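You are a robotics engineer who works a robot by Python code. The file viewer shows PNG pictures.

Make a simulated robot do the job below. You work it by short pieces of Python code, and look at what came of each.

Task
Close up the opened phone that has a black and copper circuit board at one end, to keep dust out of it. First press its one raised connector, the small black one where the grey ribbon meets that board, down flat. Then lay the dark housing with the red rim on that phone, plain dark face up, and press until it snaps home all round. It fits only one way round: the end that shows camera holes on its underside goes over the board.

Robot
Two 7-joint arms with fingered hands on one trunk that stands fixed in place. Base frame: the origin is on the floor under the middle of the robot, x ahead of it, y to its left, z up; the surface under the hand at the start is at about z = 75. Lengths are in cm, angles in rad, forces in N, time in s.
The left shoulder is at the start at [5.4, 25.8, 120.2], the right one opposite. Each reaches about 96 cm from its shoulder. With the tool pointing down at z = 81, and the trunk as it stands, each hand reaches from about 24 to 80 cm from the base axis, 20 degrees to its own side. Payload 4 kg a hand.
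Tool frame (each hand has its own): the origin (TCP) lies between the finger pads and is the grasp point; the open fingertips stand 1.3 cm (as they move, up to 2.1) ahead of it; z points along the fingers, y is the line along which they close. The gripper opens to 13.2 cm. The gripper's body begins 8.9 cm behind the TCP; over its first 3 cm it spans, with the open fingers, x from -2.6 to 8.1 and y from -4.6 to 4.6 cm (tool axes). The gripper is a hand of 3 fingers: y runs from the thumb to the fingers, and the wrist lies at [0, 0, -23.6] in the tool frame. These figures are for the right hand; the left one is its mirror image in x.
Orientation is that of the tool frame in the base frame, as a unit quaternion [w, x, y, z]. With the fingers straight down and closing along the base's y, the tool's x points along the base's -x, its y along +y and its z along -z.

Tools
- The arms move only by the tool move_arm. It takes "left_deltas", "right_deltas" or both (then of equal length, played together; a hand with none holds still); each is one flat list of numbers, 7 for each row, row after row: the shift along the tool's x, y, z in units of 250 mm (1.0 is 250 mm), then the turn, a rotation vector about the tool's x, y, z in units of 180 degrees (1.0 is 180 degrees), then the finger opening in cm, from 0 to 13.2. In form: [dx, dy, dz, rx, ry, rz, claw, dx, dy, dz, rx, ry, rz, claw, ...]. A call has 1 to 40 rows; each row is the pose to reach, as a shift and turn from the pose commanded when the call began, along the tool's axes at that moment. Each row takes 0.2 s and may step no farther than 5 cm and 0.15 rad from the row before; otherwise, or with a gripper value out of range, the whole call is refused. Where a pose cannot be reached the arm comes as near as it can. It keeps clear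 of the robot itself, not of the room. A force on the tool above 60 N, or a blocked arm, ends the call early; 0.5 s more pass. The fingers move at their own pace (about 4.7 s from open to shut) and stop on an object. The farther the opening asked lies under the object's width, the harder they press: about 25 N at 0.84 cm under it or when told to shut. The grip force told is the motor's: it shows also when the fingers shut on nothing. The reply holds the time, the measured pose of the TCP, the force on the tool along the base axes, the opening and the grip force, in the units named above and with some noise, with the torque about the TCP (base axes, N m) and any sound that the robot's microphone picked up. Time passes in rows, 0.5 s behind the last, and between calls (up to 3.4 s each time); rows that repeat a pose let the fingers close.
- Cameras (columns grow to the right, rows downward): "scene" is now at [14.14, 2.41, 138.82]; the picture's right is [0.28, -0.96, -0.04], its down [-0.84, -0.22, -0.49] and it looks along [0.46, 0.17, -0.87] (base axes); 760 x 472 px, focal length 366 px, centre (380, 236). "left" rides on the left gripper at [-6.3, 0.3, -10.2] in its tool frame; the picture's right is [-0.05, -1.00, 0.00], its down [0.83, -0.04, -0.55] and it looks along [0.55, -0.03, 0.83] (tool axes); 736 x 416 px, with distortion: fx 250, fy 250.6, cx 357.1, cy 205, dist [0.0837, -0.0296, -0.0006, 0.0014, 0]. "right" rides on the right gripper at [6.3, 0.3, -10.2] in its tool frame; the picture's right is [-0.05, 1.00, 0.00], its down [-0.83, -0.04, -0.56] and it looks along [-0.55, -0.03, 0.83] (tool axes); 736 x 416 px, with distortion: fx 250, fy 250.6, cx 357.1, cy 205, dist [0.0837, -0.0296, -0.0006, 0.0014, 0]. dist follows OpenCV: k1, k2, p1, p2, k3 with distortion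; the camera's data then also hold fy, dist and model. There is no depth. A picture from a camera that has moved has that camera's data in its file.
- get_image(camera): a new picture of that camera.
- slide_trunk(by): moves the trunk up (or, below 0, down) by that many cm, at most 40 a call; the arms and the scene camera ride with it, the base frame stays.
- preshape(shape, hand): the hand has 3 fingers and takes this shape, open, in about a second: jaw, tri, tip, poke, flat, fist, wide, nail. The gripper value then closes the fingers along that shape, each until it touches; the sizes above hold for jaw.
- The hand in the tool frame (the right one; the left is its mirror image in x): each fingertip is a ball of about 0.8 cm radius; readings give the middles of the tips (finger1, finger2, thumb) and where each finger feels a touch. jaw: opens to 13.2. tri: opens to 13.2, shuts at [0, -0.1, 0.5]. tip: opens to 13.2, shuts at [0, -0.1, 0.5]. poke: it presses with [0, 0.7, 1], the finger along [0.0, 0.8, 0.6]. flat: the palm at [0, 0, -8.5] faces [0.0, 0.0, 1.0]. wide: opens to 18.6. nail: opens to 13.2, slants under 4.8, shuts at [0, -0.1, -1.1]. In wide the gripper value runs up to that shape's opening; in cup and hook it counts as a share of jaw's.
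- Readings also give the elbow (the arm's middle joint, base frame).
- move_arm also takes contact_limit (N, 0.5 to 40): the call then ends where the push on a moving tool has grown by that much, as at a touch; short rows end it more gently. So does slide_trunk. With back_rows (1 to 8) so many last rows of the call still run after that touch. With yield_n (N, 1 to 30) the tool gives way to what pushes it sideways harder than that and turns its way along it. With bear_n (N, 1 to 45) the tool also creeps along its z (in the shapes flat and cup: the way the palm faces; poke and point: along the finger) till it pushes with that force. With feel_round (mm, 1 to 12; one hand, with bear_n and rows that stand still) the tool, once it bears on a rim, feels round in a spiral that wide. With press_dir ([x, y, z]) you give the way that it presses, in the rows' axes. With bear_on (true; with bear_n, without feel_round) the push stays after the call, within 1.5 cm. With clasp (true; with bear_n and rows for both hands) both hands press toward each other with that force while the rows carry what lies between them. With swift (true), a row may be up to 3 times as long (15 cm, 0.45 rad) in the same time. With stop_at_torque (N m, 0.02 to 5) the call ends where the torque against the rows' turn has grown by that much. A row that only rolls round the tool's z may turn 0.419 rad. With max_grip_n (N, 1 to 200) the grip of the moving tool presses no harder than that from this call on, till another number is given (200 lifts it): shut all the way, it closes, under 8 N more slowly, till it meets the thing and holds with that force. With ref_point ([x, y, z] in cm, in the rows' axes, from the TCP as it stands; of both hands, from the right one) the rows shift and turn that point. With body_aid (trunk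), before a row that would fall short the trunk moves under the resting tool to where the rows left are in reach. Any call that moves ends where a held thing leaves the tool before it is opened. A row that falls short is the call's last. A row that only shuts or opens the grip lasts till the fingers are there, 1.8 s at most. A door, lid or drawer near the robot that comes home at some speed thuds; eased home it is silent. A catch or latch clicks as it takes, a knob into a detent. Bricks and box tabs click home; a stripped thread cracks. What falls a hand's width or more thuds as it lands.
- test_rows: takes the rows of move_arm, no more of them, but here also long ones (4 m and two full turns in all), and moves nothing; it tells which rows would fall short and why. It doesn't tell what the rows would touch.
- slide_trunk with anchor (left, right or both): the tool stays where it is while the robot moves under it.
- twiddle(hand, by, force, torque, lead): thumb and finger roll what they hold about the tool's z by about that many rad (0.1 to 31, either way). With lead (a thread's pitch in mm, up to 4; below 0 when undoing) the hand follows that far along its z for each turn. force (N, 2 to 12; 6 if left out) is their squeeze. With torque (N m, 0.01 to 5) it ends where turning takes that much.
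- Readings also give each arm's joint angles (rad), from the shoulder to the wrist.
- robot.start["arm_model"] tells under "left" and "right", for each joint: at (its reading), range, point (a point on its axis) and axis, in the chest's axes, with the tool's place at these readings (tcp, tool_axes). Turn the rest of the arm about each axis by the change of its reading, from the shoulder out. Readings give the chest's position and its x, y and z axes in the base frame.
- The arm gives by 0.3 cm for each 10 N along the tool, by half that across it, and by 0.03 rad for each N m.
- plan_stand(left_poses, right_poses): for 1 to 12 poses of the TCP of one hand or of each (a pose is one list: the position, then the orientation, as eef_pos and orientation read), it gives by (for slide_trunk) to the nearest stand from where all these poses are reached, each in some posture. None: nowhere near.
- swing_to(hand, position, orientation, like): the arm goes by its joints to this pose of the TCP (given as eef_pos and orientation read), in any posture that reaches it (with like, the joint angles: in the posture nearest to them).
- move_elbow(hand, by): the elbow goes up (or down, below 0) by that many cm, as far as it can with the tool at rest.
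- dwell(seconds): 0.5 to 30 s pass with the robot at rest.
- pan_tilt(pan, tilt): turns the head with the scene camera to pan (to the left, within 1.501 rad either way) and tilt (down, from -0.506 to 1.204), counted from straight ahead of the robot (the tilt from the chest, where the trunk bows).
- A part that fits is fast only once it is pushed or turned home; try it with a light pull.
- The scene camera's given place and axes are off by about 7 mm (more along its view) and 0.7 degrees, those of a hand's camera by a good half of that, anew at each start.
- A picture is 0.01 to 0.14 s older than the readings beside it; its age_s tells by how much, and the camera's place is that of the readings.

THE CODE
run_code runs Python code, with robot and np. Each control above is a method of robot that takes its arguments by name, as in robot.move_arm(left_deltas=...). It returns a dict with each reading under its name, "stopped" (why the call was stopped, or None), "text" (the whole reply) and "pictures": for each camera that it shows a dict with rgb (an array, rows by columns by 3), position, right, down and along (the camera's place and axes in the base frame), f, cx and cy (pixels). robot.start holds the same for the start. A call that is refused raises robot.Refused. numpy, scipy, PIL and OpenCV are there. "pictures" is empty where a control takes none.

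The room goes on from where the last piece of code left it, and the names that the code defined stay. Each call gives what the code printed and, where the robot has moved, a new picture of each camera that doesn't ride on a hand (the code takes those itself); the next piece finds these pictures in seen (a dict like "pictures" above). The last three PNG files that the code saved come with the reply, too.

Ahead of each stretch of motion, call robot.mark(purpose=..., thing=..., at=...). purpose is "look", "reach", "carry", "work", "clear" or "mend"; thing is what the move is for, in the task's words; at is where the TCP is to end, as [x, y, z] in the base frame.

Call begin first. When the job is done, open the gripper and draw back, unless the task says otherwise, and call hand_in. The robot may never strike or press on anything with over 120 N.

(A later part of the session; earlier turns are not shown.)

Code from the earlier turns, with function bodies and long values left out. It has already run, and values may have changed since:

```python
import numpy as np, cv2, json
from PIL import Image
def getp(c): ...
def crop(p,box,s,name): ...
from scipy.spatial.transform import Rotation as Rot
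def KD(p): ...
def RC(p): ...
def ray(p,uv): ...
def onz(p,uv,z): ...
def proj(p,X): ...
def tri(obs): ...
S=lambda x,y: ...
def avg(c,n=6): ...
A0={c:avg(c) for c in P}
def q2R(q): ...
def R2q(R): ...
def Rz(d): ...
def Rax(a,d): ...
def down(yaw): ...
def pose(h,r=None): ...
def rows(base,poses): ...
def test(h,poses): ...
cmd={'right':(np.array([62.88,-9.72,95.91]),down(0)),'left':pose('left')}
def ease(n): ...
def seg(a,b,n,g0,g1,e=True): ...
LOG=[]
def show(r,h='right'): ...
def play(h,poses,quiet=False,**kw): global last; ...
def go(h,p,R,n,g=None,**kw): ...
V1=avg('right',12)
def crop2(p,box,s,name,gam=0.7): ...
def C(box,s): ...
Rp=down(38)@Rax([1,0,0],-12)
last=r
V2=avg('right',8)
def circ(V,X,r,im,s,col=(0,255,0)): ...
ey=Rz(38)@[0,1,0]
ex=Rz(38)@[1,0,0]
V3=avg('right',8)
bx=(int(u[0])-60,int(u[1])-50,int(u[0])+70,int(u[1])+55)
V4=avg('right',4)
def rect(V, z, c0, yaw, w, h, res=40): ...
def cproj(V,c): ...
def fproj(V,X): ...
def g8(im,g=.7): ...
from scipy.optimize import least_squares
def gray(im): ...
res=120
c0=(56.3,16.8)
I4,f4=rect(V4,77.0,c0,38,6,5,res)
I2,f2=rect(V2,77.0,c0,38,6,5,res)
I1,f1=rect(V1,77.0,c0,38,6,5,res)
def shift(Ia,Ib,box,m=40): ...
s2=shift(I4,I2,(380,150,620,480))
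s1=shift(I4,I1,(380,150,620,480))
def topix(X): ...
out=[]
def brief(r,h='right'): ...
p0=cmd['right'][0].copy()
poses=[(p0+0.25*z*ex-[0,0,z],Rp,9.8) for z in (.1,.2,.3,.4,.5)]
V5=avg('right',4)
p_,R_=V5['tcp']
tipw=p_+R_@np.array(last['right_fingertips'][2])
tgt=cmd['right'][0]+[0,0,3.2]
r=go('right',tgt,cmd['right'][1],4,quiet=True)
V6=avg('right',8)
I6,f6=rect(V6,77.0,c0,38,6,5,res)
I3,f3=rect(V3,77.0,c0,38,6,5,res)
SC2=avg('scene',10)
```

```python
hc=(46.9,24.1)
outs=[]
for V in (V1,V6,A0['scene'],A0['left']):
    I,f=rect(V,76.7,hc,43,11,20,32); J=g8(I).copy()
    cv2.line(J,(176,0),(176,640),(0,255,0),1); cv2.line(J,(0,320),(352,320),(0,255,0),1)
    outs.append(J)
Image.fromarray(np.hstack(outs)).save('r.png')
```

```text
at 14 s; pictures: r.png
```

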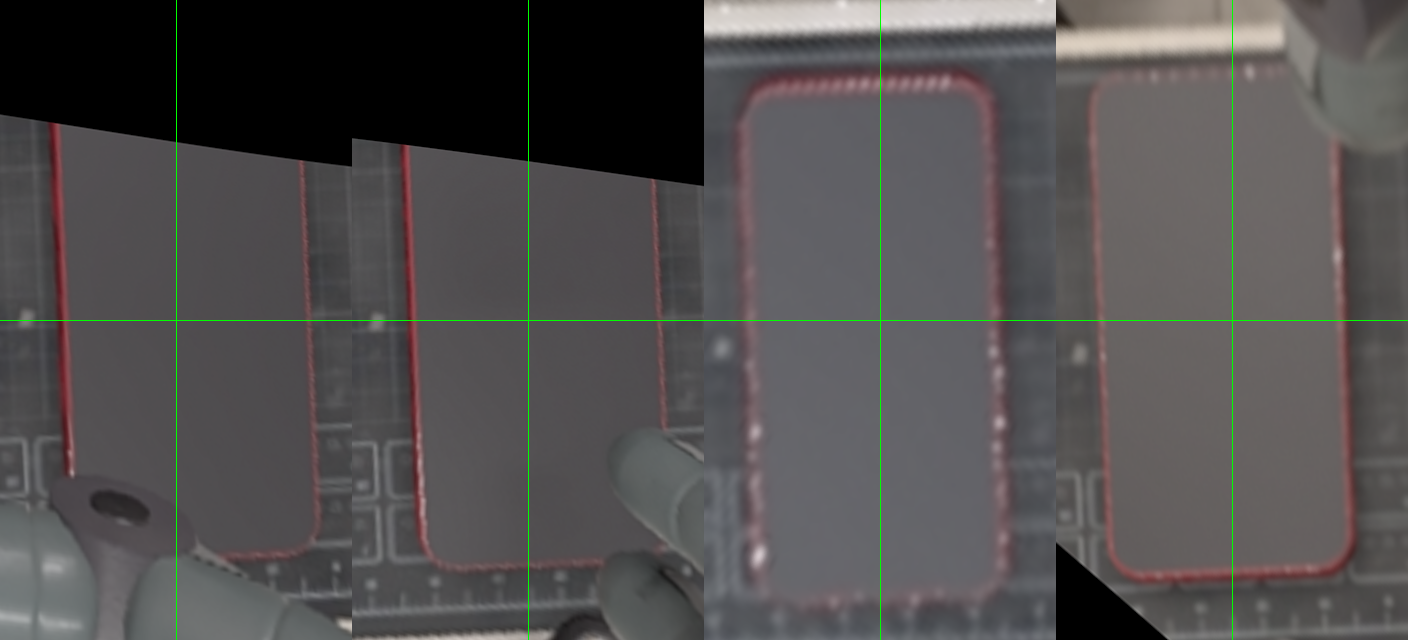

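```python
hc=np.array([46.44,24.0,0]); hx=Rz(45.6)@[1,0,0]; hy=Rz(45.6)@[0,1,0]
tgt=hc-1.8*hx+[0,0,84.0]-0.6*hy
robot.mark(purpose='reach',thing='dark housing with the red rim',at=list(map(float,tgt)))
r=go('right',tgt,down(45.6),7,g=9.8,quiet=True); brief(r); print(tgt)
V7=avg('right',10); V7['tcp']=pose('right'); V7['tips']=last['right_fingertips']
print(V7['tcp'][1].T@(V7['position']-V7['tcp'][0]))
crop2(V7,(0,0,736,416),1.8,'r2.png')
I,f=rect(V7,76.8,(49.5,19.5),42,24,20,48); Image.fromarray(g8(I)).save('r.png')
L7=avg('left',4); crop2(L7,(0,0,736,416),1.6,'l.png')
```

```text
t: 15.8
right_eef_pos: [45.6, 22.09, 84.06]
right_orientation: [-0.004, -0.387, 0.922, 0.008]
right_contact_force: [0.0, 0.0, 0.4]
right_wrist_torque: [0.05, -0.03, -0.04]
right_grip_width: 9.88
right_gripper_force: 0.0
right_fingertips: [[1.22, 5.71, 0.58], [-1.21, 5.7, 0.62], [0.02, -5.93, 0.51]]
right_joint angles: [1.262, -0.222, -1.482, 1.351, 1.117, -1.635, -0.831]
right joints allow a turn about the tool's z of: [2.618, -2.094]
[45.609 22.294 84.   ]
[  6.332   0.341 -10.238]
at 16 s; pictures: scene, r2.png, r.png, l.png
```

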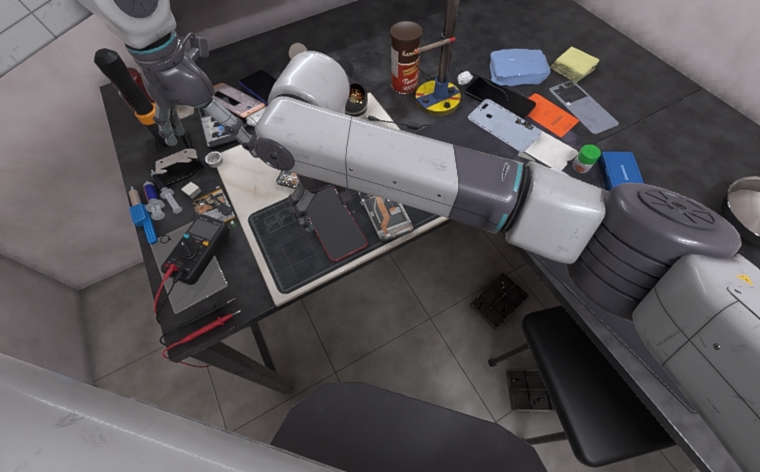

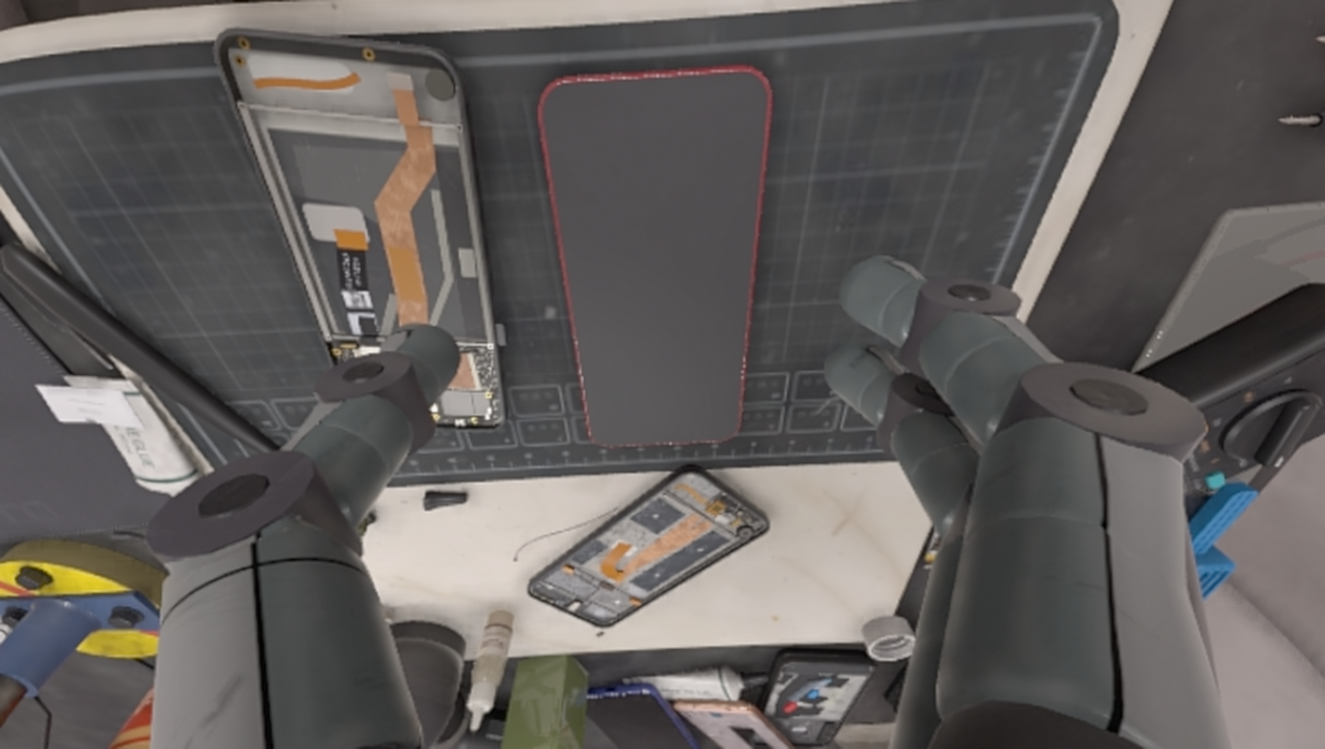

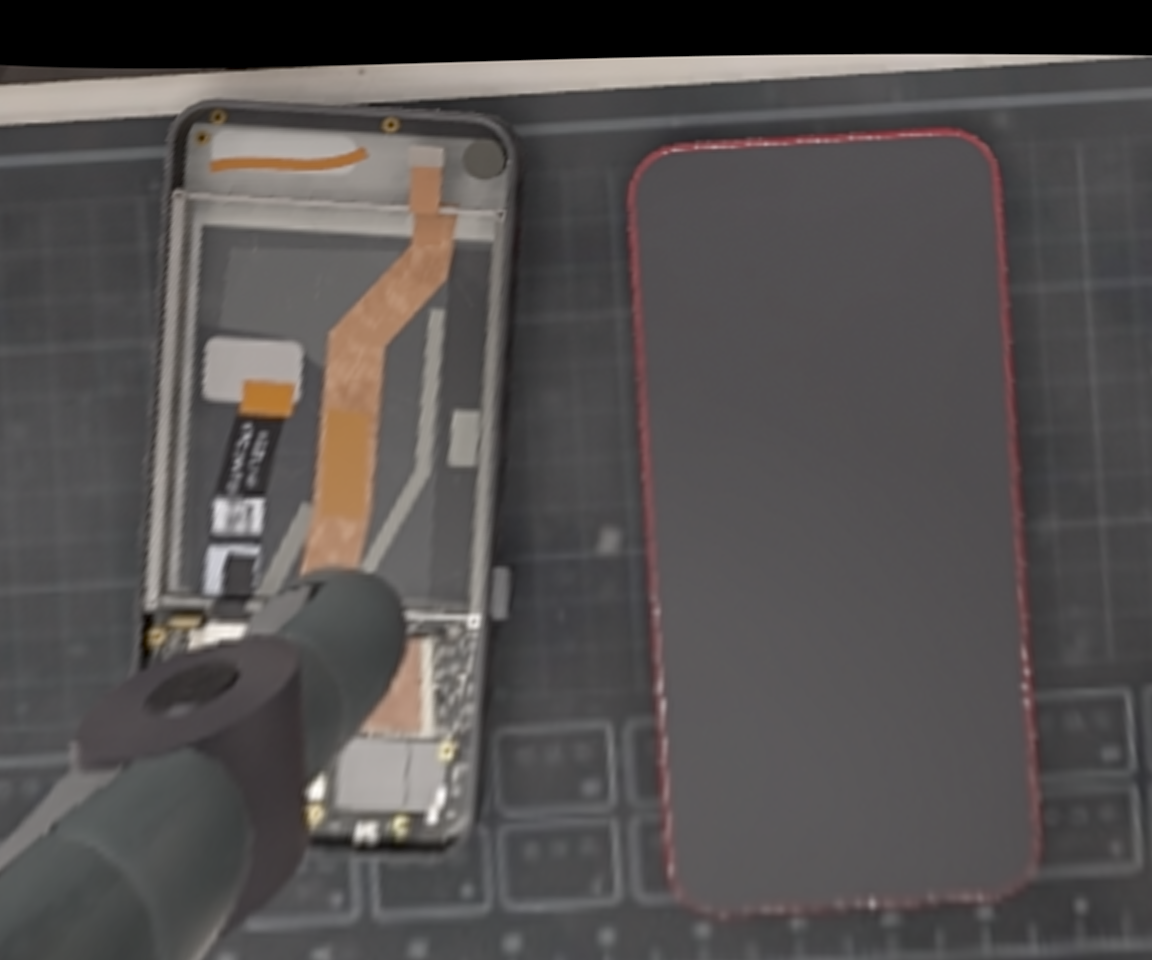

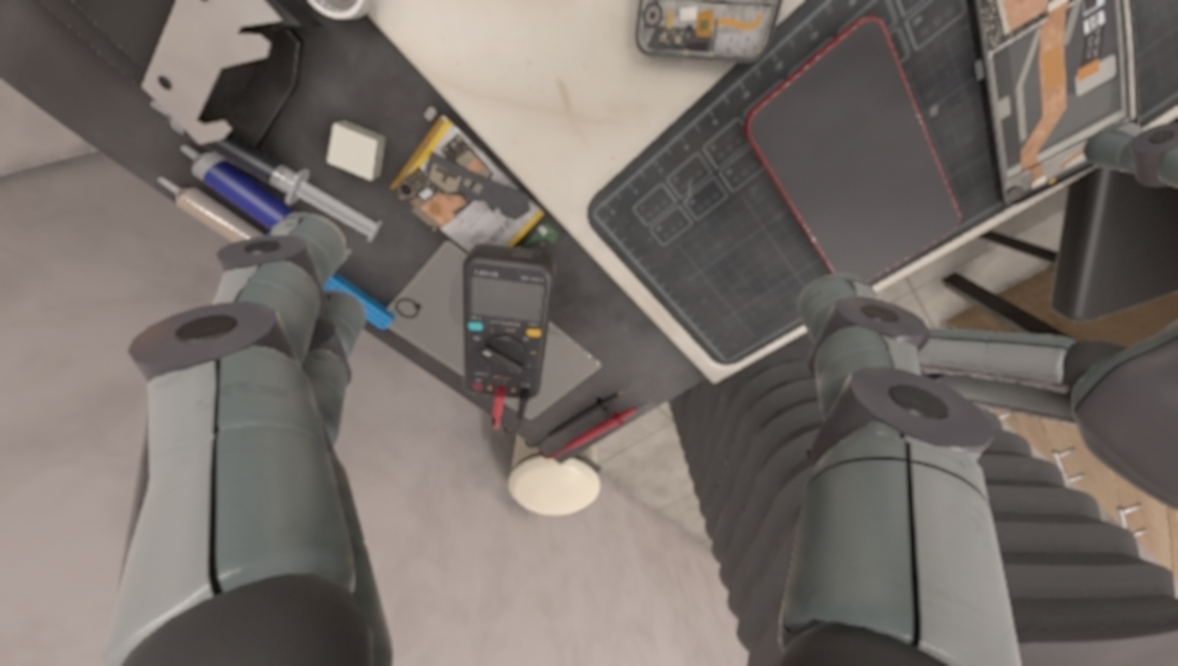

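```python
views=[V1,V2,V3,V4,V6,V7]; names=['V1','V2','V3','V4','V6','V7']
def mk_mask(polys,s=1.6):
    m=np.full((416,736),255,np.uint8)
    for P_ in polys: cv2.fillPoly(m,[(np.array(P_)/s).astype(np.int32)],0)
    m[:2]=0;m[-2:]=0;m[:,:2]=0;m[:,-2:]=0
    return cv2.erode(m,np.ones((5,5),np.uint8))
jawmask=mk_mask([[(110,666),(115,460),(170,410),(245,395),(272,335),(335,305),(360,283),(400,285),(415,320),(395,385),(325,480),(385,666)],
 [(790,666),(835,490),(775,385),(728,335),(735,305),(760,298),(742,265),(760,225),(810,228),(910,258),(935,320),(1000,320),(1080,370),(1110,666)]])
for V in views: V['mask']=jawmask
V1['mask']=mk_mask([[(230,666),(405,420),(410,365),(500,350),(565,310),(620,305),(640,280),(730,285),(750,265),(815,270),(830,300),(930,330),(1000,320),(1100,370),(1120,666),(800,666),(840,510),(740,440),(610,425),(520,500),(480,666)]])
def rectm(V,z,c0,yaw,w,h,res):
    I,f=rect(V,z,c0,yaw,w,h,res)
    W=dict(V); W['rgb']=V['mask'].astype(np.float32); M,_=rect(W,z,c0,yaw,w,h,res)
    return cv2.cvtColor((255*(I/255)**.7).astype(np.float32),cv2.COLOR_RGB2GRAY),M>250,f
def match(Ga,Gb,Mb,pt,hw,m,init=(0,0)):
    x,y=pt; xb,yb=x+init[0],y+init[1]
    if min(x,y)<hw or min(xb,yb)<hw+m or max(x,xb)+hw+m>=Ga.shape[1] or max(y,yb)+hw+m>=Ga.shape[0]: return None
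    R=cv2.matchTemplate(Gb[yb-hw-m:yb+hw+m+1,xb-hw-m:xb+hw+m+1],Ga[y-hw:y+hw+1,x-hw:x+hw+1],cv2.TM_CCOEFF_NORMED)
    _,v,_,l=cv2.minMaxLoc(R)
    if v<.75 or min(l)==0 or max(l)==2*m: return None
    X,Y=xb+l[0]-m,yb+l[1]-m
    if not Mb[Y-hw:Y+hw+1,X-hw:X+hw+1].all(): return None
    Q=R[l[1]-1:l[1]+2,l[0]-1:l[0]+2].astype(float)
    g=np.array([Q[1,2]-Q[1,0],Q[2,1]-Q[0,1]])/2; H=np.array([[Q[1,2]+Q[1,0]-2*Q[1,1],(Q[2,2]+Q[0,0]-Q[0,2]-Q[2,0])/4],[0,Q[2,1]+Q[0,1]-2*Q[1,1]]]);H[1,0]=H[0,1]
    ev=np.linalg.eigvalsh(H)
    if ev[1]>=0 or ev[0]/ev[1]>10: return None
    d=-np.linalg.solve(H,g)
    if np.abs(d).max()>1.2: return None
    return np.array([X,Y])+d,v
def inrect(X,c,yaw,L,W):
    d=(Rz(-yaw)[:2,:2]@(X[...,:2]-np.array(c)[:2])[...,None])[...,0]
    return (np.abs(d[...,0])<L/2)&(np.abs(d[...,1])<W/2)
pc=np.array([52.45,15.3])
RES=30; CC=(51,21); 
tracks=[]
for kind,z in (('mat',76.2),('phone',76.85)):
    G=[rectm(V,z,CC,43,44,26,RES) for V in views]
    f=G[0][2]; H_,W_=G[0][0].shape
    XX=f(*np.meshgrid(np.arange(W_),np.arange(H_)))
    if kind=='mat':
        reg=inrect(XX,(50.4,21.6),44.5,19.5,38)&~inrect(XX,pc,38.3,18.2,9.6)&~inrect(XX,hc,45.6,18.2,10)
        dbg=G
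    else: reg=inrect(XX,pc,38.3,15.0,6.8)
    used=np.zeros_like(reg)
    for ref in (5,4,0):
        hw=16 if kind=='mat' else 9
        mk=(reg&~used&(cv2.erode(G[ref][1].astype(np.uint8),np.ones((2*hw+3,)*2,np.uint8))>0)).astype(np.uint8)
        pts=cv2.goodFeaturesToTrack(cv2.GaussianBlur(G[ref][0],(0,0),1.5),250,0.004 if kind=='mat' else .01,18 if kind=='mat' else 11,mask=mk,blockSize=9)
        u8=used.astype(np.uint8)
        for pt in pts[:,0].astype(int):
            ob={ref:fproj(views[ref],f(*pt))[0]}
            for j in range(len(views)):
                if j==ref: continue
                mm=match(G[ref][0],G[j][0],G[j][1],pt,hw,13)
                if mm: ob[j]=fproj(views[j],f(*mm[0]))[0]
            if len(ob)>=3 or (len(ob)==2 and 5 in ob):
                tracks.append(dict(kind=kind,X=f(*pt),ob=ob,ref=ref)); cv2.circle(u8,tuple(pt),12,1,-1)
        used=u8>0
print(len(tracks),sum(t['kind']=='mat' for t in tracks))
J=cv2.cvtColor(dbg[5][0].astype(np.uint8),cv2.COLOR_GRAY2RGB)
for t in tracks:
    d=t['X']-np.array([*CC,0]); cv2.circle(J,(int(d@(Rz(43)@[0,1,0])*RES+W_/2),int(d@(Rz(43)@[1,0,0])*RES+H_/2)),len(t['ob']),(255,0,0) if t['kind']=='mat' else (0,255,0),1)
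Image.fromarray(J).save('r.png')
```

```text
518 403
at 16 s; pictures: r.png
```

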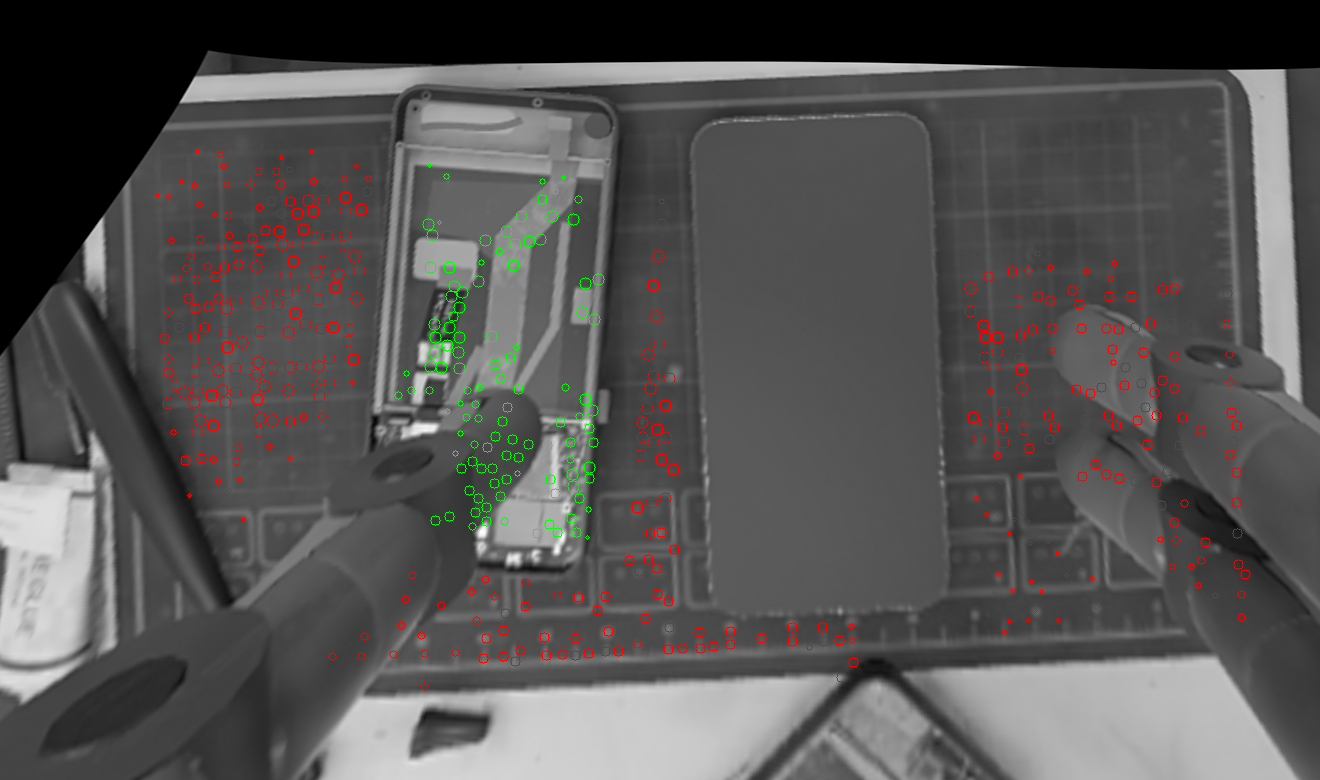

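```python
from scipy.sparse import lil_matrix
def orth(M): U,_,Vt=np.linalg.svd(M); return U@Vt
def corrected(V,x,extra=None):
    # x: rotvec, translation in camera axes
    Rc=orth(RC(V)); W=dict(V)
    W['position']=np.array(V['position'])+Rc.T@x[3:6]
    Rn=Rot.from_rotvec(x[:3]).as_matrix()@Rc
    W['right'],W['down'],W['along']=Rn
    return W
def run_ba(views,tracks,sp=.1,sr=.003):
    nv=len(views); nt=len(tracks)
    oi=np.array([(i,j) for i,t in enumerate(tracks) for j in t['ob']]); ouv=np.array([t['ob'][j] for t in tracks for j in t['ob']])
    ismat=np.array([t['kind']=='mat' for t in tracks]); X=np.array([t['X'] for t in tracks])
    cam=np.zeros((nv,6)); mount=np.zeros(6); zm=76.2
    def pr(cam,X):
        out=np.zeros_like(ouv)
        for j in range(nv):
            m=oi[:,1]==j; out[m]=fproj(corrected(views[j],cam[j]),X[oi[m,0]])
        return out-ouv
    N=nv*6+7+3*nt
    import scipy.sparse as sps, scipy.sparse.linalg as spl
    for it in range(25):
        e=pr(cam,X); w=1/.15/np.sqrt(1+(np.linalg.norm(e,axis=1)/(.3 if it>4 else 3))**2)
        J=np.zeros((len(oi),2,N))
        ar=np.arange(len(oi))
        for k in range(6):
            d=np.zeros(6);d[k]=1e-5; J[ar,:,oi[:,1]*6+k]=(pr(cam+d,X)-e)/1e-5
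        for k in range(3):
            d=np.zeros(3);d[k]=1e-5; J[ar,:,nv*6+7+oi[:,0]*3+k]=(pr(cam,X+d)-e)/1e-5
        Js=sps.csr_matrix((J*w[:,None,None]).reshape(-1,N)); H=(Js.T@Js).toarray(); g=Js.T@(e*w[:,None]).ravel()
        def prior(idx,co,r_,s):
            co=np.array(co)/s; H[np.ix_(idx,idx)]+=np.outer(co,co); g[idx]+=co*r_/s
        for j in range(nv):
            for k in range(6): prior([j*6+k,nv*6+k],[1,-1],cam[j,k]-mount[k],sr if k<3 else sp)
        for k in range(6): prior([nv*6+k],[1],mount[k],[.005,.005,.005,.2,.2,.35][k])
        for i in range(nt):
            if ismat[i]: prior([nv*6+7+3*i+2,nv*6+6],[1,-1],X[i,2]-zm,.003)
            else: prior([nv*6+7+3*i+2],[1],X[i,2]-76.8,20)
        dx=-np.linalg.solve(H,g)
        cam+=dx[:nv*6].reshape(nv,6); mount+=dx[nv*6:nv*6+6]; zm+=dx[nv*6+6]; X+=dx[nv*6+7:].reshape(nt,3)
    e=np.linalg.norm(pr(cam,X),axis=1)
    sd=np.sqrt(np.diag(np.linalg.inv(H)))
    print('median err',np.median(e),'90%',np.percentile(e,90),'zm',zm,'mount',mount,'sd',sd[nv*6:nv*6+7]); print(cam-mount)
    return cam,mount,zm,X
cam,mount,zm,X=run_ba(views,tracks)
CV=[corrected(V,c_) for V,c_ in zip(views,cam)]
I,f=rect(CV[1],zm+.7,pc,38.3,9,17,70); J=g8(I).copy()
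for t,x in zip(tracks,X):
    if t['kind']=='phone' and 0 in t['ob'] and len(t['ob'])>=4:
        d=x-np.array([*pc,0]); q=(int(d@(Rz(38.3)@[0,1,0])*70+315),int(d@(Rz(38.3)@[1,0,0])*70+595))
        cv2.circle(J,q,2,(0,255,0),-1); cv2.putText(J,'%d'%round((x[2]-zm)*100),q,0,.45,(0,255,255),1)
Image.fromarray(J).save('r.png')
```

```text
median err 0.05192400038792506 90% 0.15636048316453352 zm 76.1967151848183 mount [-0.008 -0.001 -0.004 -0.002 -0.04   0.062] sd [0.001 0.003 0.004 0.178 0.191 0.304 0.303]
[[-0.     0.001  0.002 -0.01   0.114 -0.008]
 [-0.001 -0.     0.001  0.026  0.008 -0.022]
 [ 0.    -0.001 -0.001 -0.008  0.014 -0.066]
 [-0.     0.    -0.001 -0.023 -0.025  0.01 ]
 [ 0.     0.001  0.     0.054 -0.066  0.049]
 [-0.001 -0.001 -0.002 -0.039 -0.055  0.041]]
at 16 s; pictures: r.png
```

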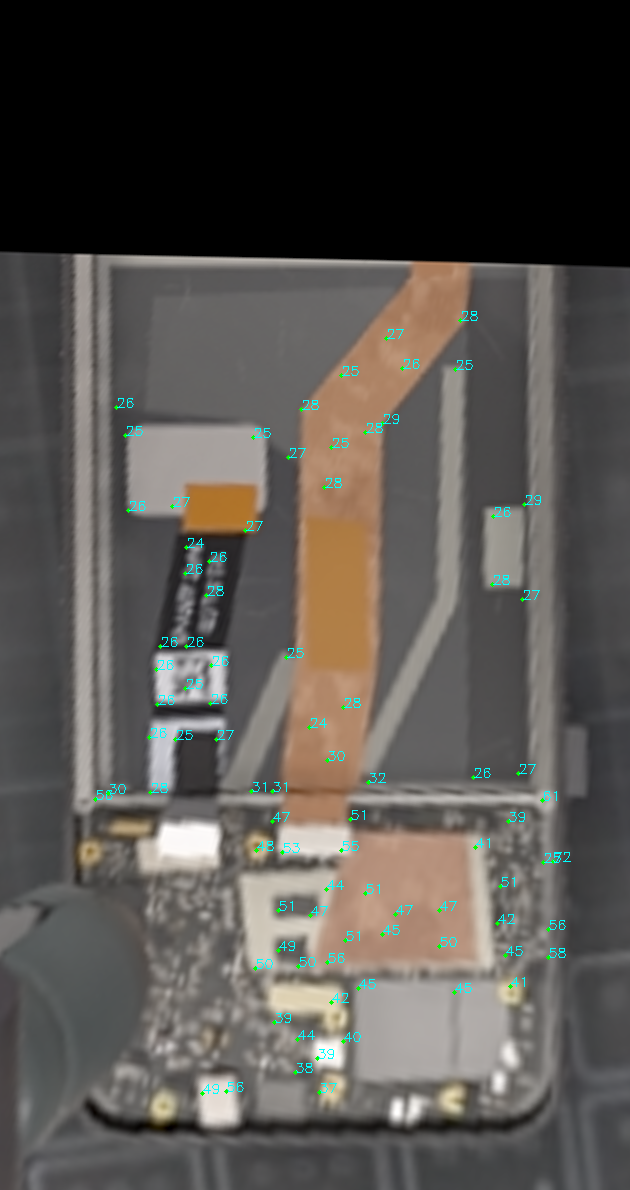

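```python
outs=[]
for j in (1,4,5):
    I,f=rect(CV[j],zm+.54,(56.4,16.5),38.3,5,2.5,200); J=g8(I).copy()
    for u in range(0,1000,100): cv2.line(J,(u,0),(u,500),(0,160,0),1)
    for v in range(0,500,100): cv2.line(J,(0,v),(1000,v),(0,160,0),1)
    outs.append(J[50:450])
Image.fromarray(np.vstack(outs)).save('r2.png')
outs=[]
for j in (0,3,5):
    I,f=rect(CV[j],zm+.56,pc,38.3,8.6,17,60); J=g8(I,.6).copy(); outs.append(J)
Image.fromarray(np.hstack(outs)).save('r.png')
outs=[]
for j in (0,3,5):
    I,f=rect(CV[j],zm+.6,hc,45.6,8.6,17,60); J=g8(I,.6).copy(); outs.append(J)
Image.fromarray(np.hstack(outs)).save('s.png')
```

```text
at 16 s; pictures: r2.png, r.png, s.png
```

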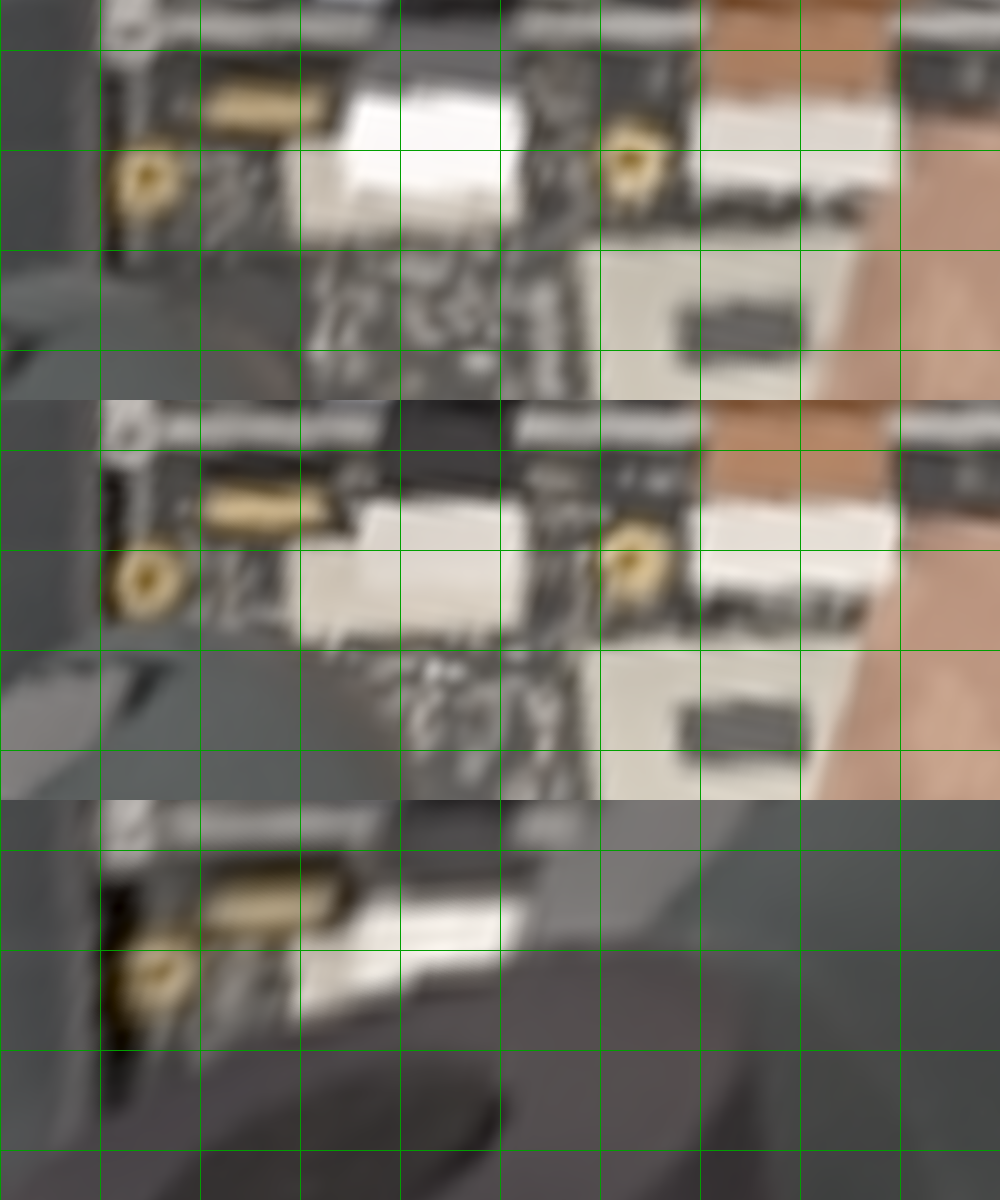

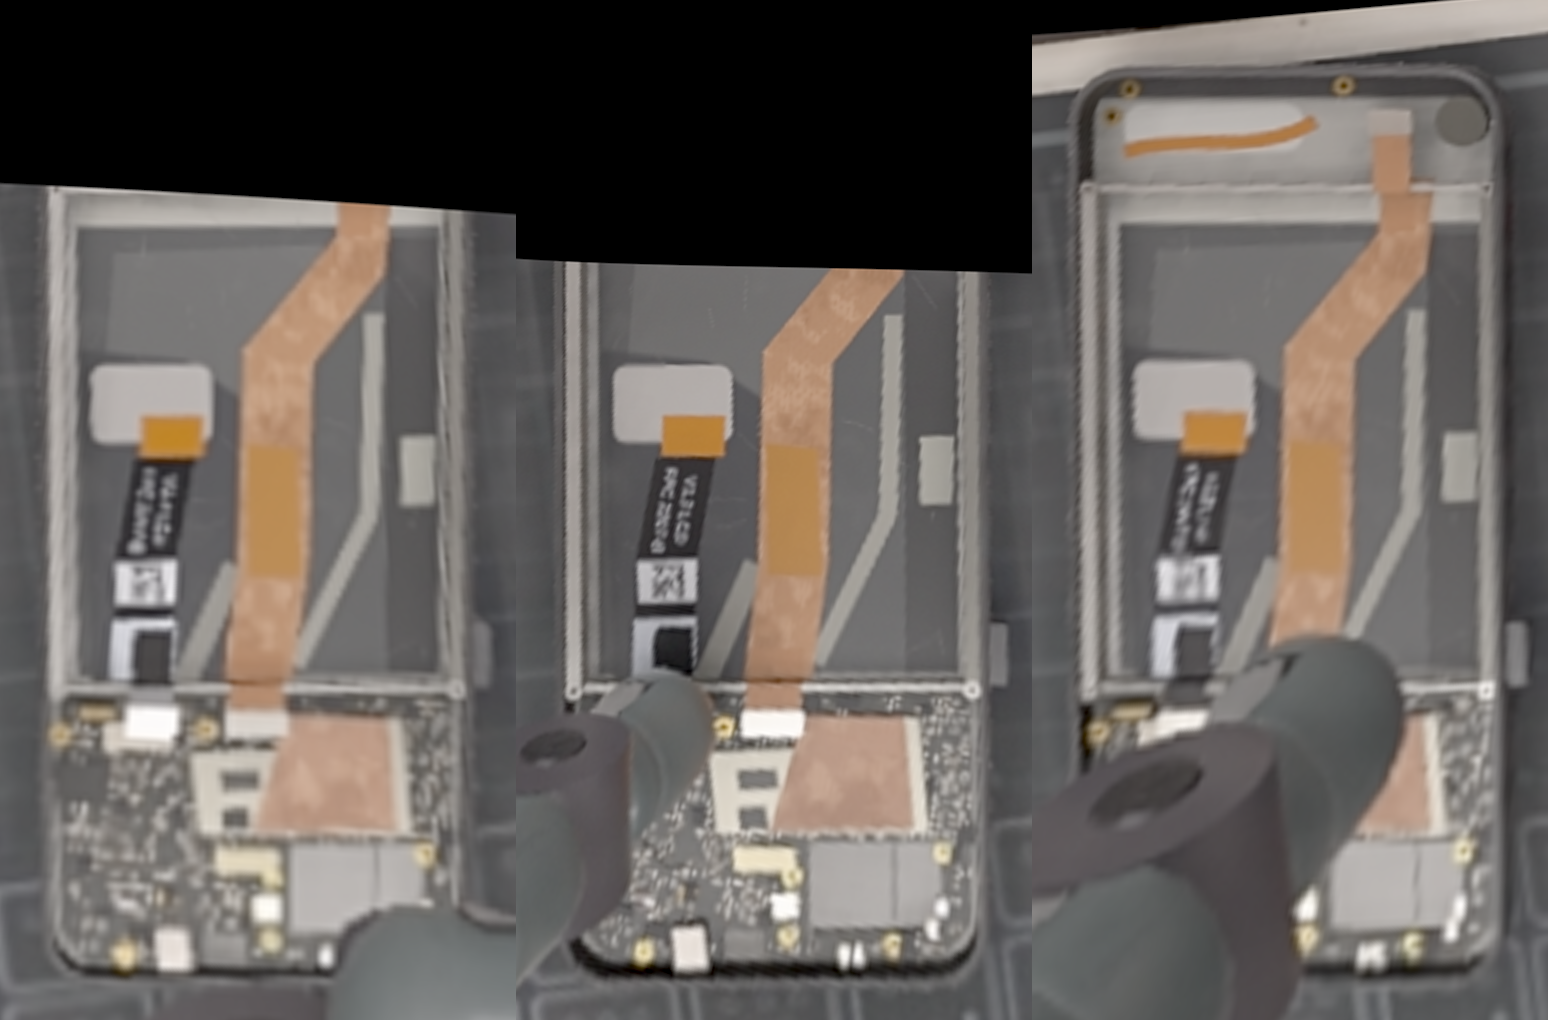

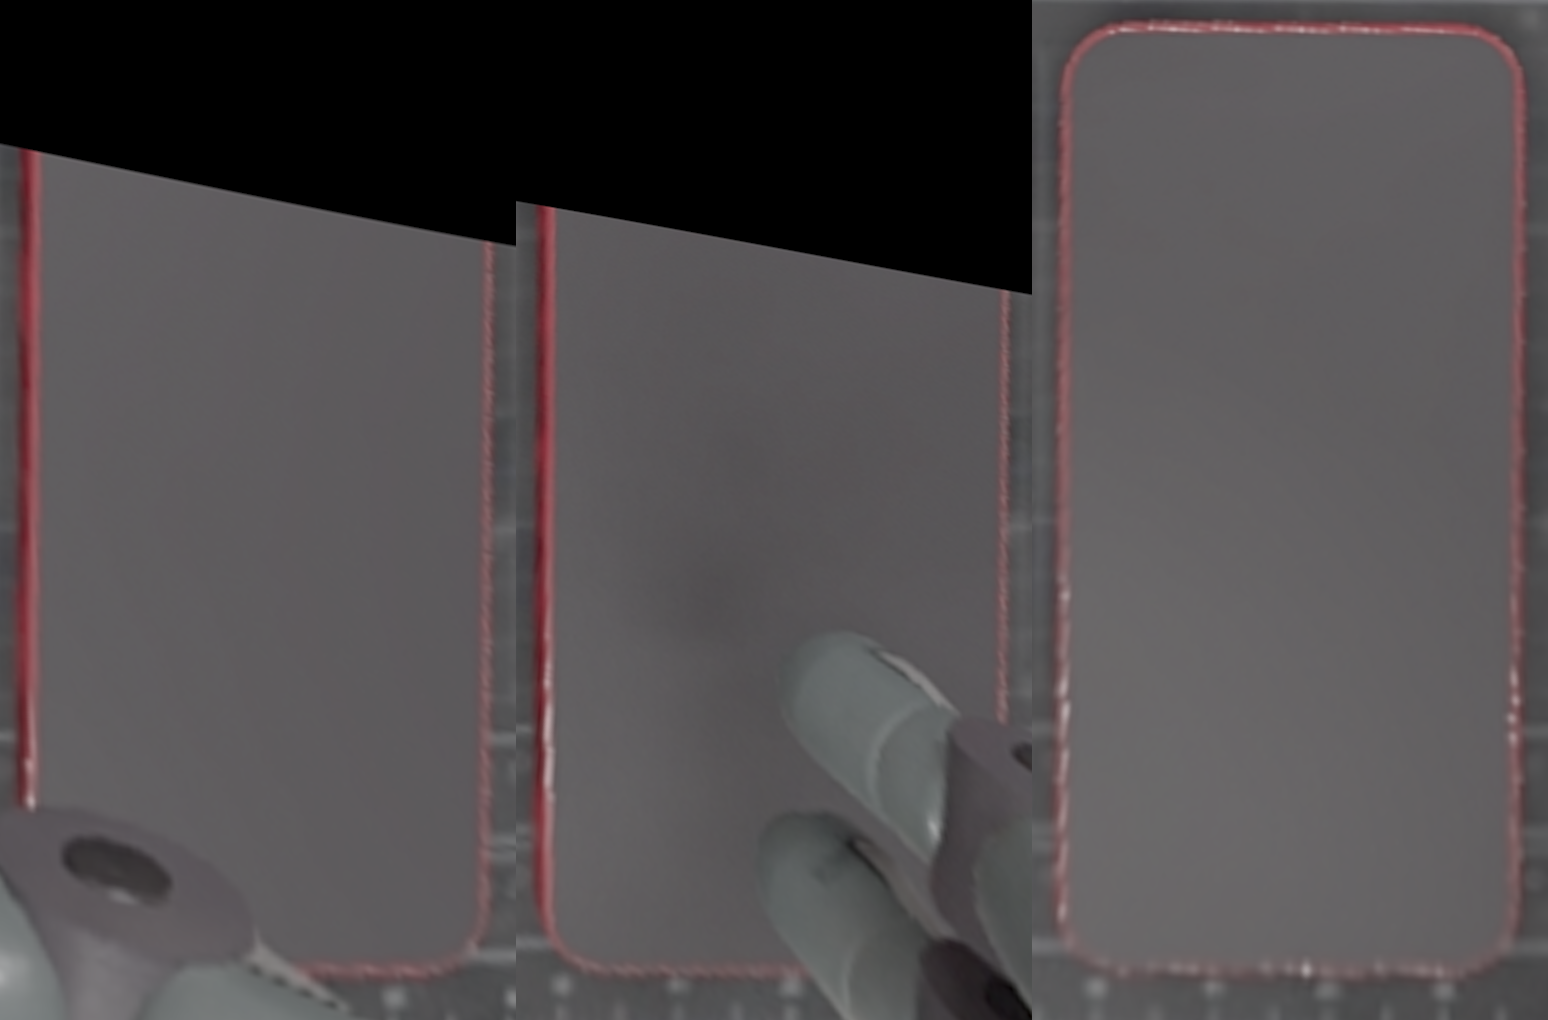

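```python
from scipy.ndimage import map_coordinates, gaussian_filter1d
def rr(L,W,r,step=.15):
    pts=[];ns=[]
    for x in np.arange(-L/2+r,L/2-r,step):
        for s in(1,-1): pts.append((x,s*W/2));ns.append((0,s))
    for y in np.arange(-W/2+r,W/2-r,step):
        for s in(1,-1): pts.append((s*L/2,y));ns.append((s,0))
    for a_ in np.linspace(0.1,np.pi/2-.1,8):
        for s in(1,-1):
            for t in(1,-1):
                n=np.array([s*np.cos(a_),t*np.sin(a_)]); pts.append(np.array([s*(L/2-r),t*(W/2-r)])+r*n); ns.append(n)
    z=np.zeros((len(pts),1)); return np.hstack([np.array(pts),z]),np.hstack([np.array(ns),z])
def sdf(q,L,W,r):
    d=np.abs(q[:,:2])-[L/2-r,W/2-r]; return np.linalg.norm(np.maximum(d,0),axis=1)+np.minimum(d.max(1),0)-r
def rays(p,uv):
    K,D=KD(p)
    n=cv2.undistortPointsIter(np.array(uv,float)[:,None],K,D,None,None,(3,100,1e-9))[:,0]
    return np.c_[n,np.ones(len(n))]@RC(p)
def redpts(V,c,R,L=15.8,W=7.6,r=1.1,rng=.5,thr=12):
    pts,ns=rr(L,W,r); t=np.arange(-rng,rng,.01)
    a=V['rgb']; red=a[...,0]-(a[...,1]+a[...,2])/2
    out=[]
    for p,n in zip(pts,ns):
        uv=fproj(V,c+(p+t[:,None]*n)@R.T)
        ok=map_coordinates(V['mask'],[uv[:,1],uv[:,0]],order=0)>0
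        v=map_coordinates(red,[uv[:,1],uv[:,0]],order=1); k=np.argmax(v*ok)
        if v[k]<thr or not ok[k]: continue
        h=(v[k]+1)/2; i=k; j=k
        while i>0 and v[i]>h: i-=1
        while j<len(t)-1 and v[j]>h: j+=1
        if i==0 or j==len(t)-1 or not ok[i] or not ok[j]: continue
        out.append((uv[i],(uv[i]+uv[j])/2,uv[j],p,n))
    return out
def local(V,uv,c,R):
    d=rays(V,uv)@R; o=(V['position']-c)@R
    return o+d*(-o[2]/d[:,2])[:,None]
c_=np.array([*hc[:2],zm+.6])
RP=[redpts(V,c_,Rz(45.6)) for V in CV]
for k,nm in ((0,'inner'),(1,'mid')):
    def fr(x):
        return np.concatenate([sdf(local(V,[o[k] for o in rp],x[:3],Rz(x[3])),*x[4:7]) for V,rp in zip(CV,RP)])
    s=least_squares(fr,[*c_,45.6,15.7,7.5,1.0],loss='soft_l1',f_scale=.02); print(nm,s.x,s.x[2]-zm,np.std(s.fun))
    if k==0: Hfit=s.x
for k in (0,1,2):
    s=least_squares(lambda x:sdf(local(CV[5],[o[k] for o in RP[5]],np.array([x[0],x[1],Hfit[2]]),Rz(x[2])),*x[3:6]),[*c_[:2],45.6,15.7,7.5,1.0],loss='soft_l1',f_scale=.02); print(k,s.x)
# phone corners enlarged
px=Rz(38.3)@[1,0,0]; py=Rz(38.3)@[0,1,0]; PC=np.array([*pc,0])
def tile(V,lx,ly,z):
    I,f=rect(V,z,PC+lx*px+ly*py,38.3,2.5,2.5,120); J=np.clip(255*(I/160)**.7,0,255).astype(np.uint8).copy()
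    for u in range(30,300,60):
        for v in range(30,300,60): cv2.circle(J,(u,v),1,(0,255,0),-1)
    return J
rowsI=[np.hstack([tile(CV[j],7,-3,zm+.56) for j in (0,1,2,3,4)]),np.hstack([tile(CV[j],7,3,zm+.56) for j in (5,1,2,3,4)]),
 np.hstack([tile(CV[5],-7,-3,zm+.56),tile(CV[5],-7,0,zm+.56),tile(CV[5],-7,3,zm+.56),tile(CV[3],3,-3,zm+.56),tile(CV[3],3,3,zm+.56)])]
Image.fromarray(np.vstack(rowsI)).save('r.png')
```

```text
inner [46.275 23.824 76.832 45.194 15.426  7.331  0.95 ] 0.6354046489787066 0.016167860341567506
mid [46.306 23.858 76.8   45.173 15.709  7.601  1.118] 0.603051911867837 0.012587242236583267
0 [46.259 23.814 45.198 15.39   7.301  0.936]
1 [46.293 23.847 45.198 15.674  7.553  1.077]
2 [46.329 23.881 45.198 15.959  7.806  1.217]
at 16 s; pictures: r.png
```

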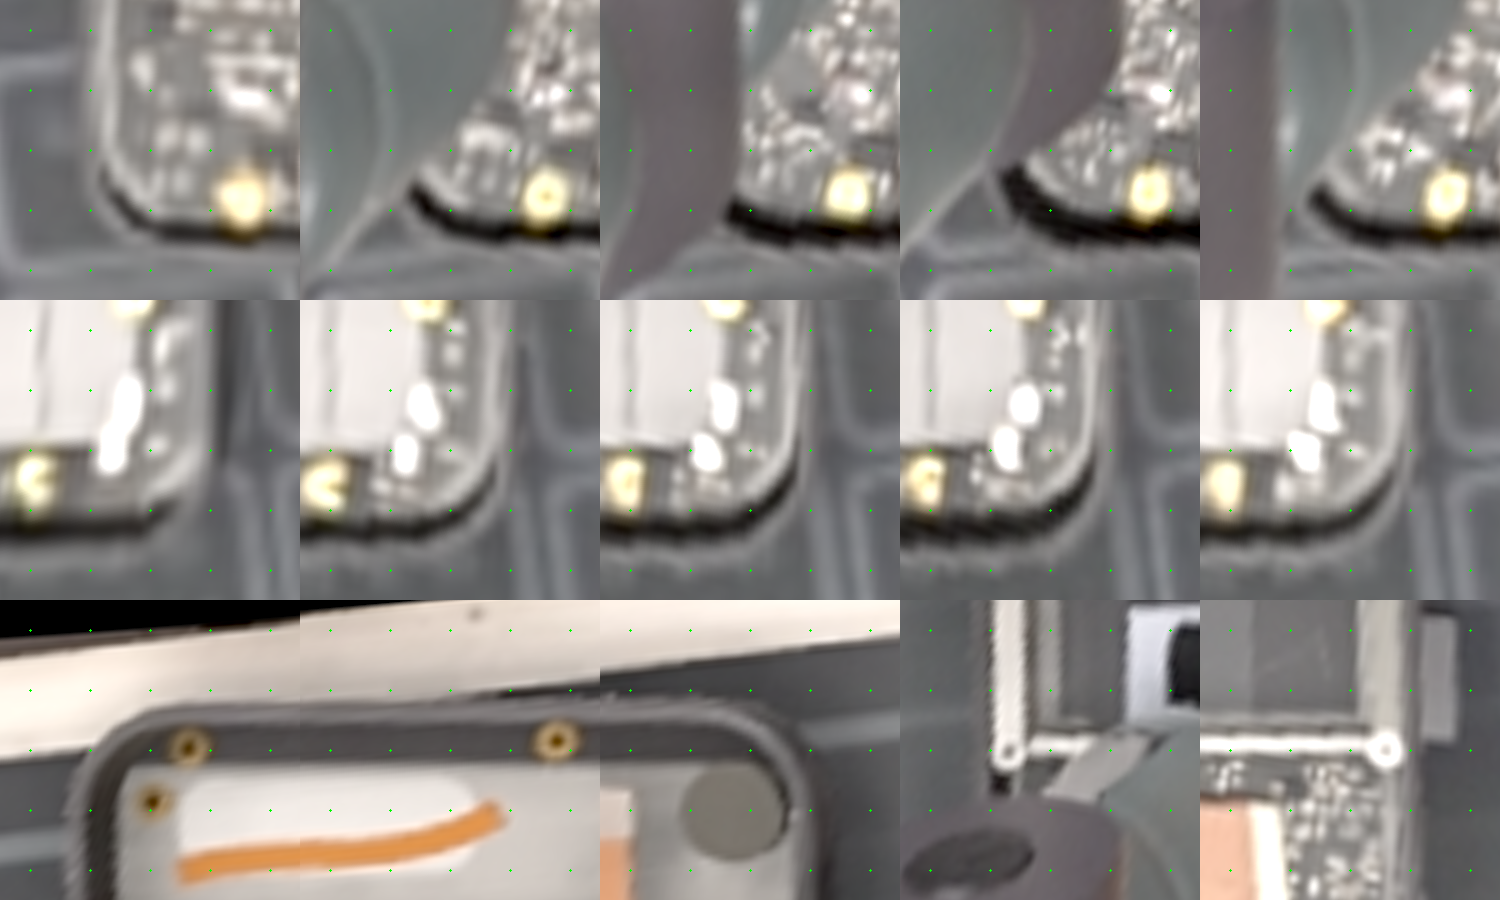

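```python
def prof(V,side,rng,z,yaw=38.3,c=PC):
    ax,sg,mid=side; t=np.arange(mid-.5,mid+.5,.01); s=np.arange(*rng,.03)
    e=[Rz(yaw)@[1,0,0],Rz(yaw)@[0,1,0]]
    Xs=np.array([c[0],c[1],z])+sg*t[:,None,None]*e[ax]+s[None,:,None]*e[1-ax]
    uv=fproj(V,Xs.reshape(-1,3)); g=map_coordinates(V['rgb'].mean(2),[uv[:,1],uv[:,0]],order=3).reshape(len(t),-1)
    return t,g.mean(1)
cols=[(255,0,0),(0,160,0),(0,0,255),(200,120,0),(160,0,160),(0,0,0),(0,170,170)]
def plot(curves,title,ymax=170):
    J=np.full((420,700,3),255,np.uint8); t0=curves[0][1][0]
    for k in range(11):
        cv2.line(J,(k*70,0),(k*70,400),(220,220,220),1); cv2.putText(J,'%.1f'%(t0[0]+k*.1),(k*70,415),0,.4,(0,0,0))
    for i,(n,(t,g)) in enumerate(curves):
        cv2.polylines(J,[np.c_[(t-t[0])*700,400-g*400/ymax].astype(np.int32)],False,cols[i],1,cv2.LINE_AA); cv2.putText(J,n,(560,30+15*i),0,.4,cols[i])
    cv2.putText(J,title,(10,15),0,.5,(0,0,0)); return J
z=zm+.6
sets=[(0,(-3.5,-1.5)),(0,(0,1.7)),(3,(-3.5,-1.5)),(3,(0,1.7)),(5,(-5,-3.5)),(5,(0,1.7)),(5,(-6.4,-5.6))]
A=plot([(names[j]+str(r_),prof(CV[j],(1,-1,3.5),r_,z)) for j,r_ in sets],'-y')
B=plot([(names[j]+str(r_),prof(CV[j],(1,1,3.5),r_,z)) for j,r_ in sets],'+y')
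Cc=plot([(names[j],prof(CV[j],(0,1,7.6),(-.9,.8) if j<5 else (1.7,2.4),z)) for j in range(6)],'far',100)
D=plot([(str(r_),prof(CV[5],(0,-1,7.4),r_,z)) for r_ in ((-2.3,-1.3),(-1.3,0),(1.3,2.2))],'near')
Image.fromarray(np.vstack([np.hstack([A,B]),np.hstack([Cc,D])])).save('r.png')
```

```text
at 16 s; pictures: r.png
```

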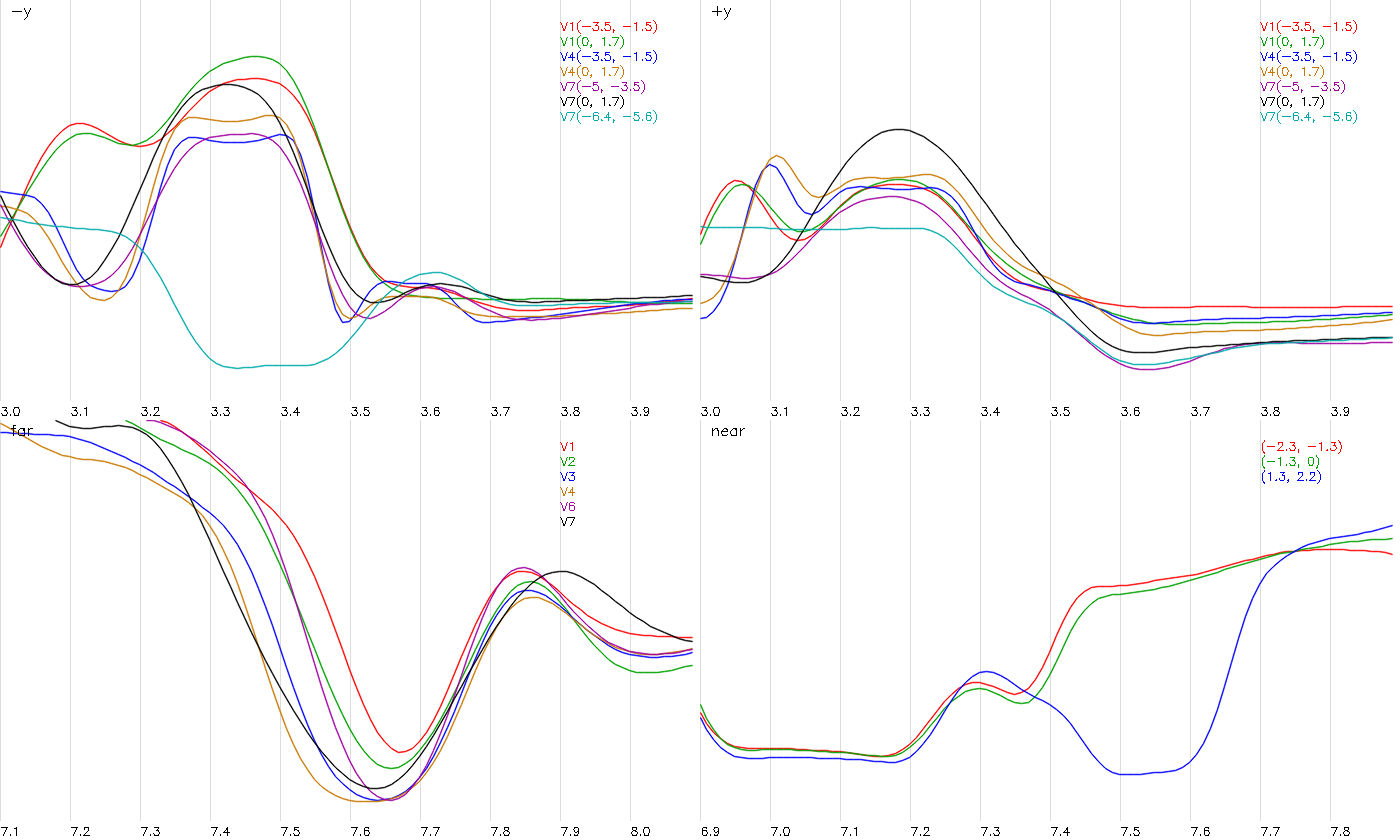

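```python
PH=PC+.26*px-.055*py; PH[2]=zm; PYAW=38.5; print(PH)
HC=np.array([46.293,23.847,zm+.62]); hx=Rz(45.2)@[1,0,0]; hy=Rz(45.2)@[0,1,0]
def goto(h,p,R,n,g=None,**kw):
    # relative to the measured pose
    cmd[h]=pose(h); return go(h,p,R,n,g,quiet=True,**kw)
tgt=HC-1.05*hx; tgt[2]=78.4
Rg=down(45.2)@Rax([1,0,0],-0.4)
robot.mark(purpose='reach',thing='dark housing with the red rim',at=[float(tgt[0]),float(tgt[1]),77.4])
r=goto('right',tgt,Rg,6); brief(r); print(tgt,R2q(Rg))
def snap(n=8):
    V=avg('right',n); V['tcp']=pose('right'); V['tips']=last['right_fingertips']; V['mask']=jawmask; return V
V8=snap()
crop2(V8,(0,0,736,416),1.8,'r2.png')
L8=avg('left',4); crop2(L8,(440,0,736,300),3.5,'l.png')
```

```text
[52.688 15.418 76.197]
t: 17.3
right_eef_pos: [45.61, 23.14, 78.29]
right_orientation: [-0.003, -0.387, 0.922, 0.003]
right_contact_force: [0.3, 0.2, 0.2]
right_wrist_torque: [0.03, 0.0, 0.01]
right_grip_width: 9.88
right_gripper_force: 0.1
right_fingertips: [[1.22, 5.71, 0.58], [-1.21, 5.7, 0.62], [0.02, -5.93, 0.51]]
right_joint angles: [1.213, -0.271, -1.571, 1.223, 1.082, -1.529, -0.862]
right joints allow a turn about the tool's z of: [2.094, -2.094]
[45.553 23.102 78.4  ] [np.float64(-0.0013414410119063046), np.float64(-0.3842929814011885), np.float64(0.9232045926004068), np.float64(0.0032226050509144353)]
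at 17 s; pictures: scene, r2.png, l.png
```

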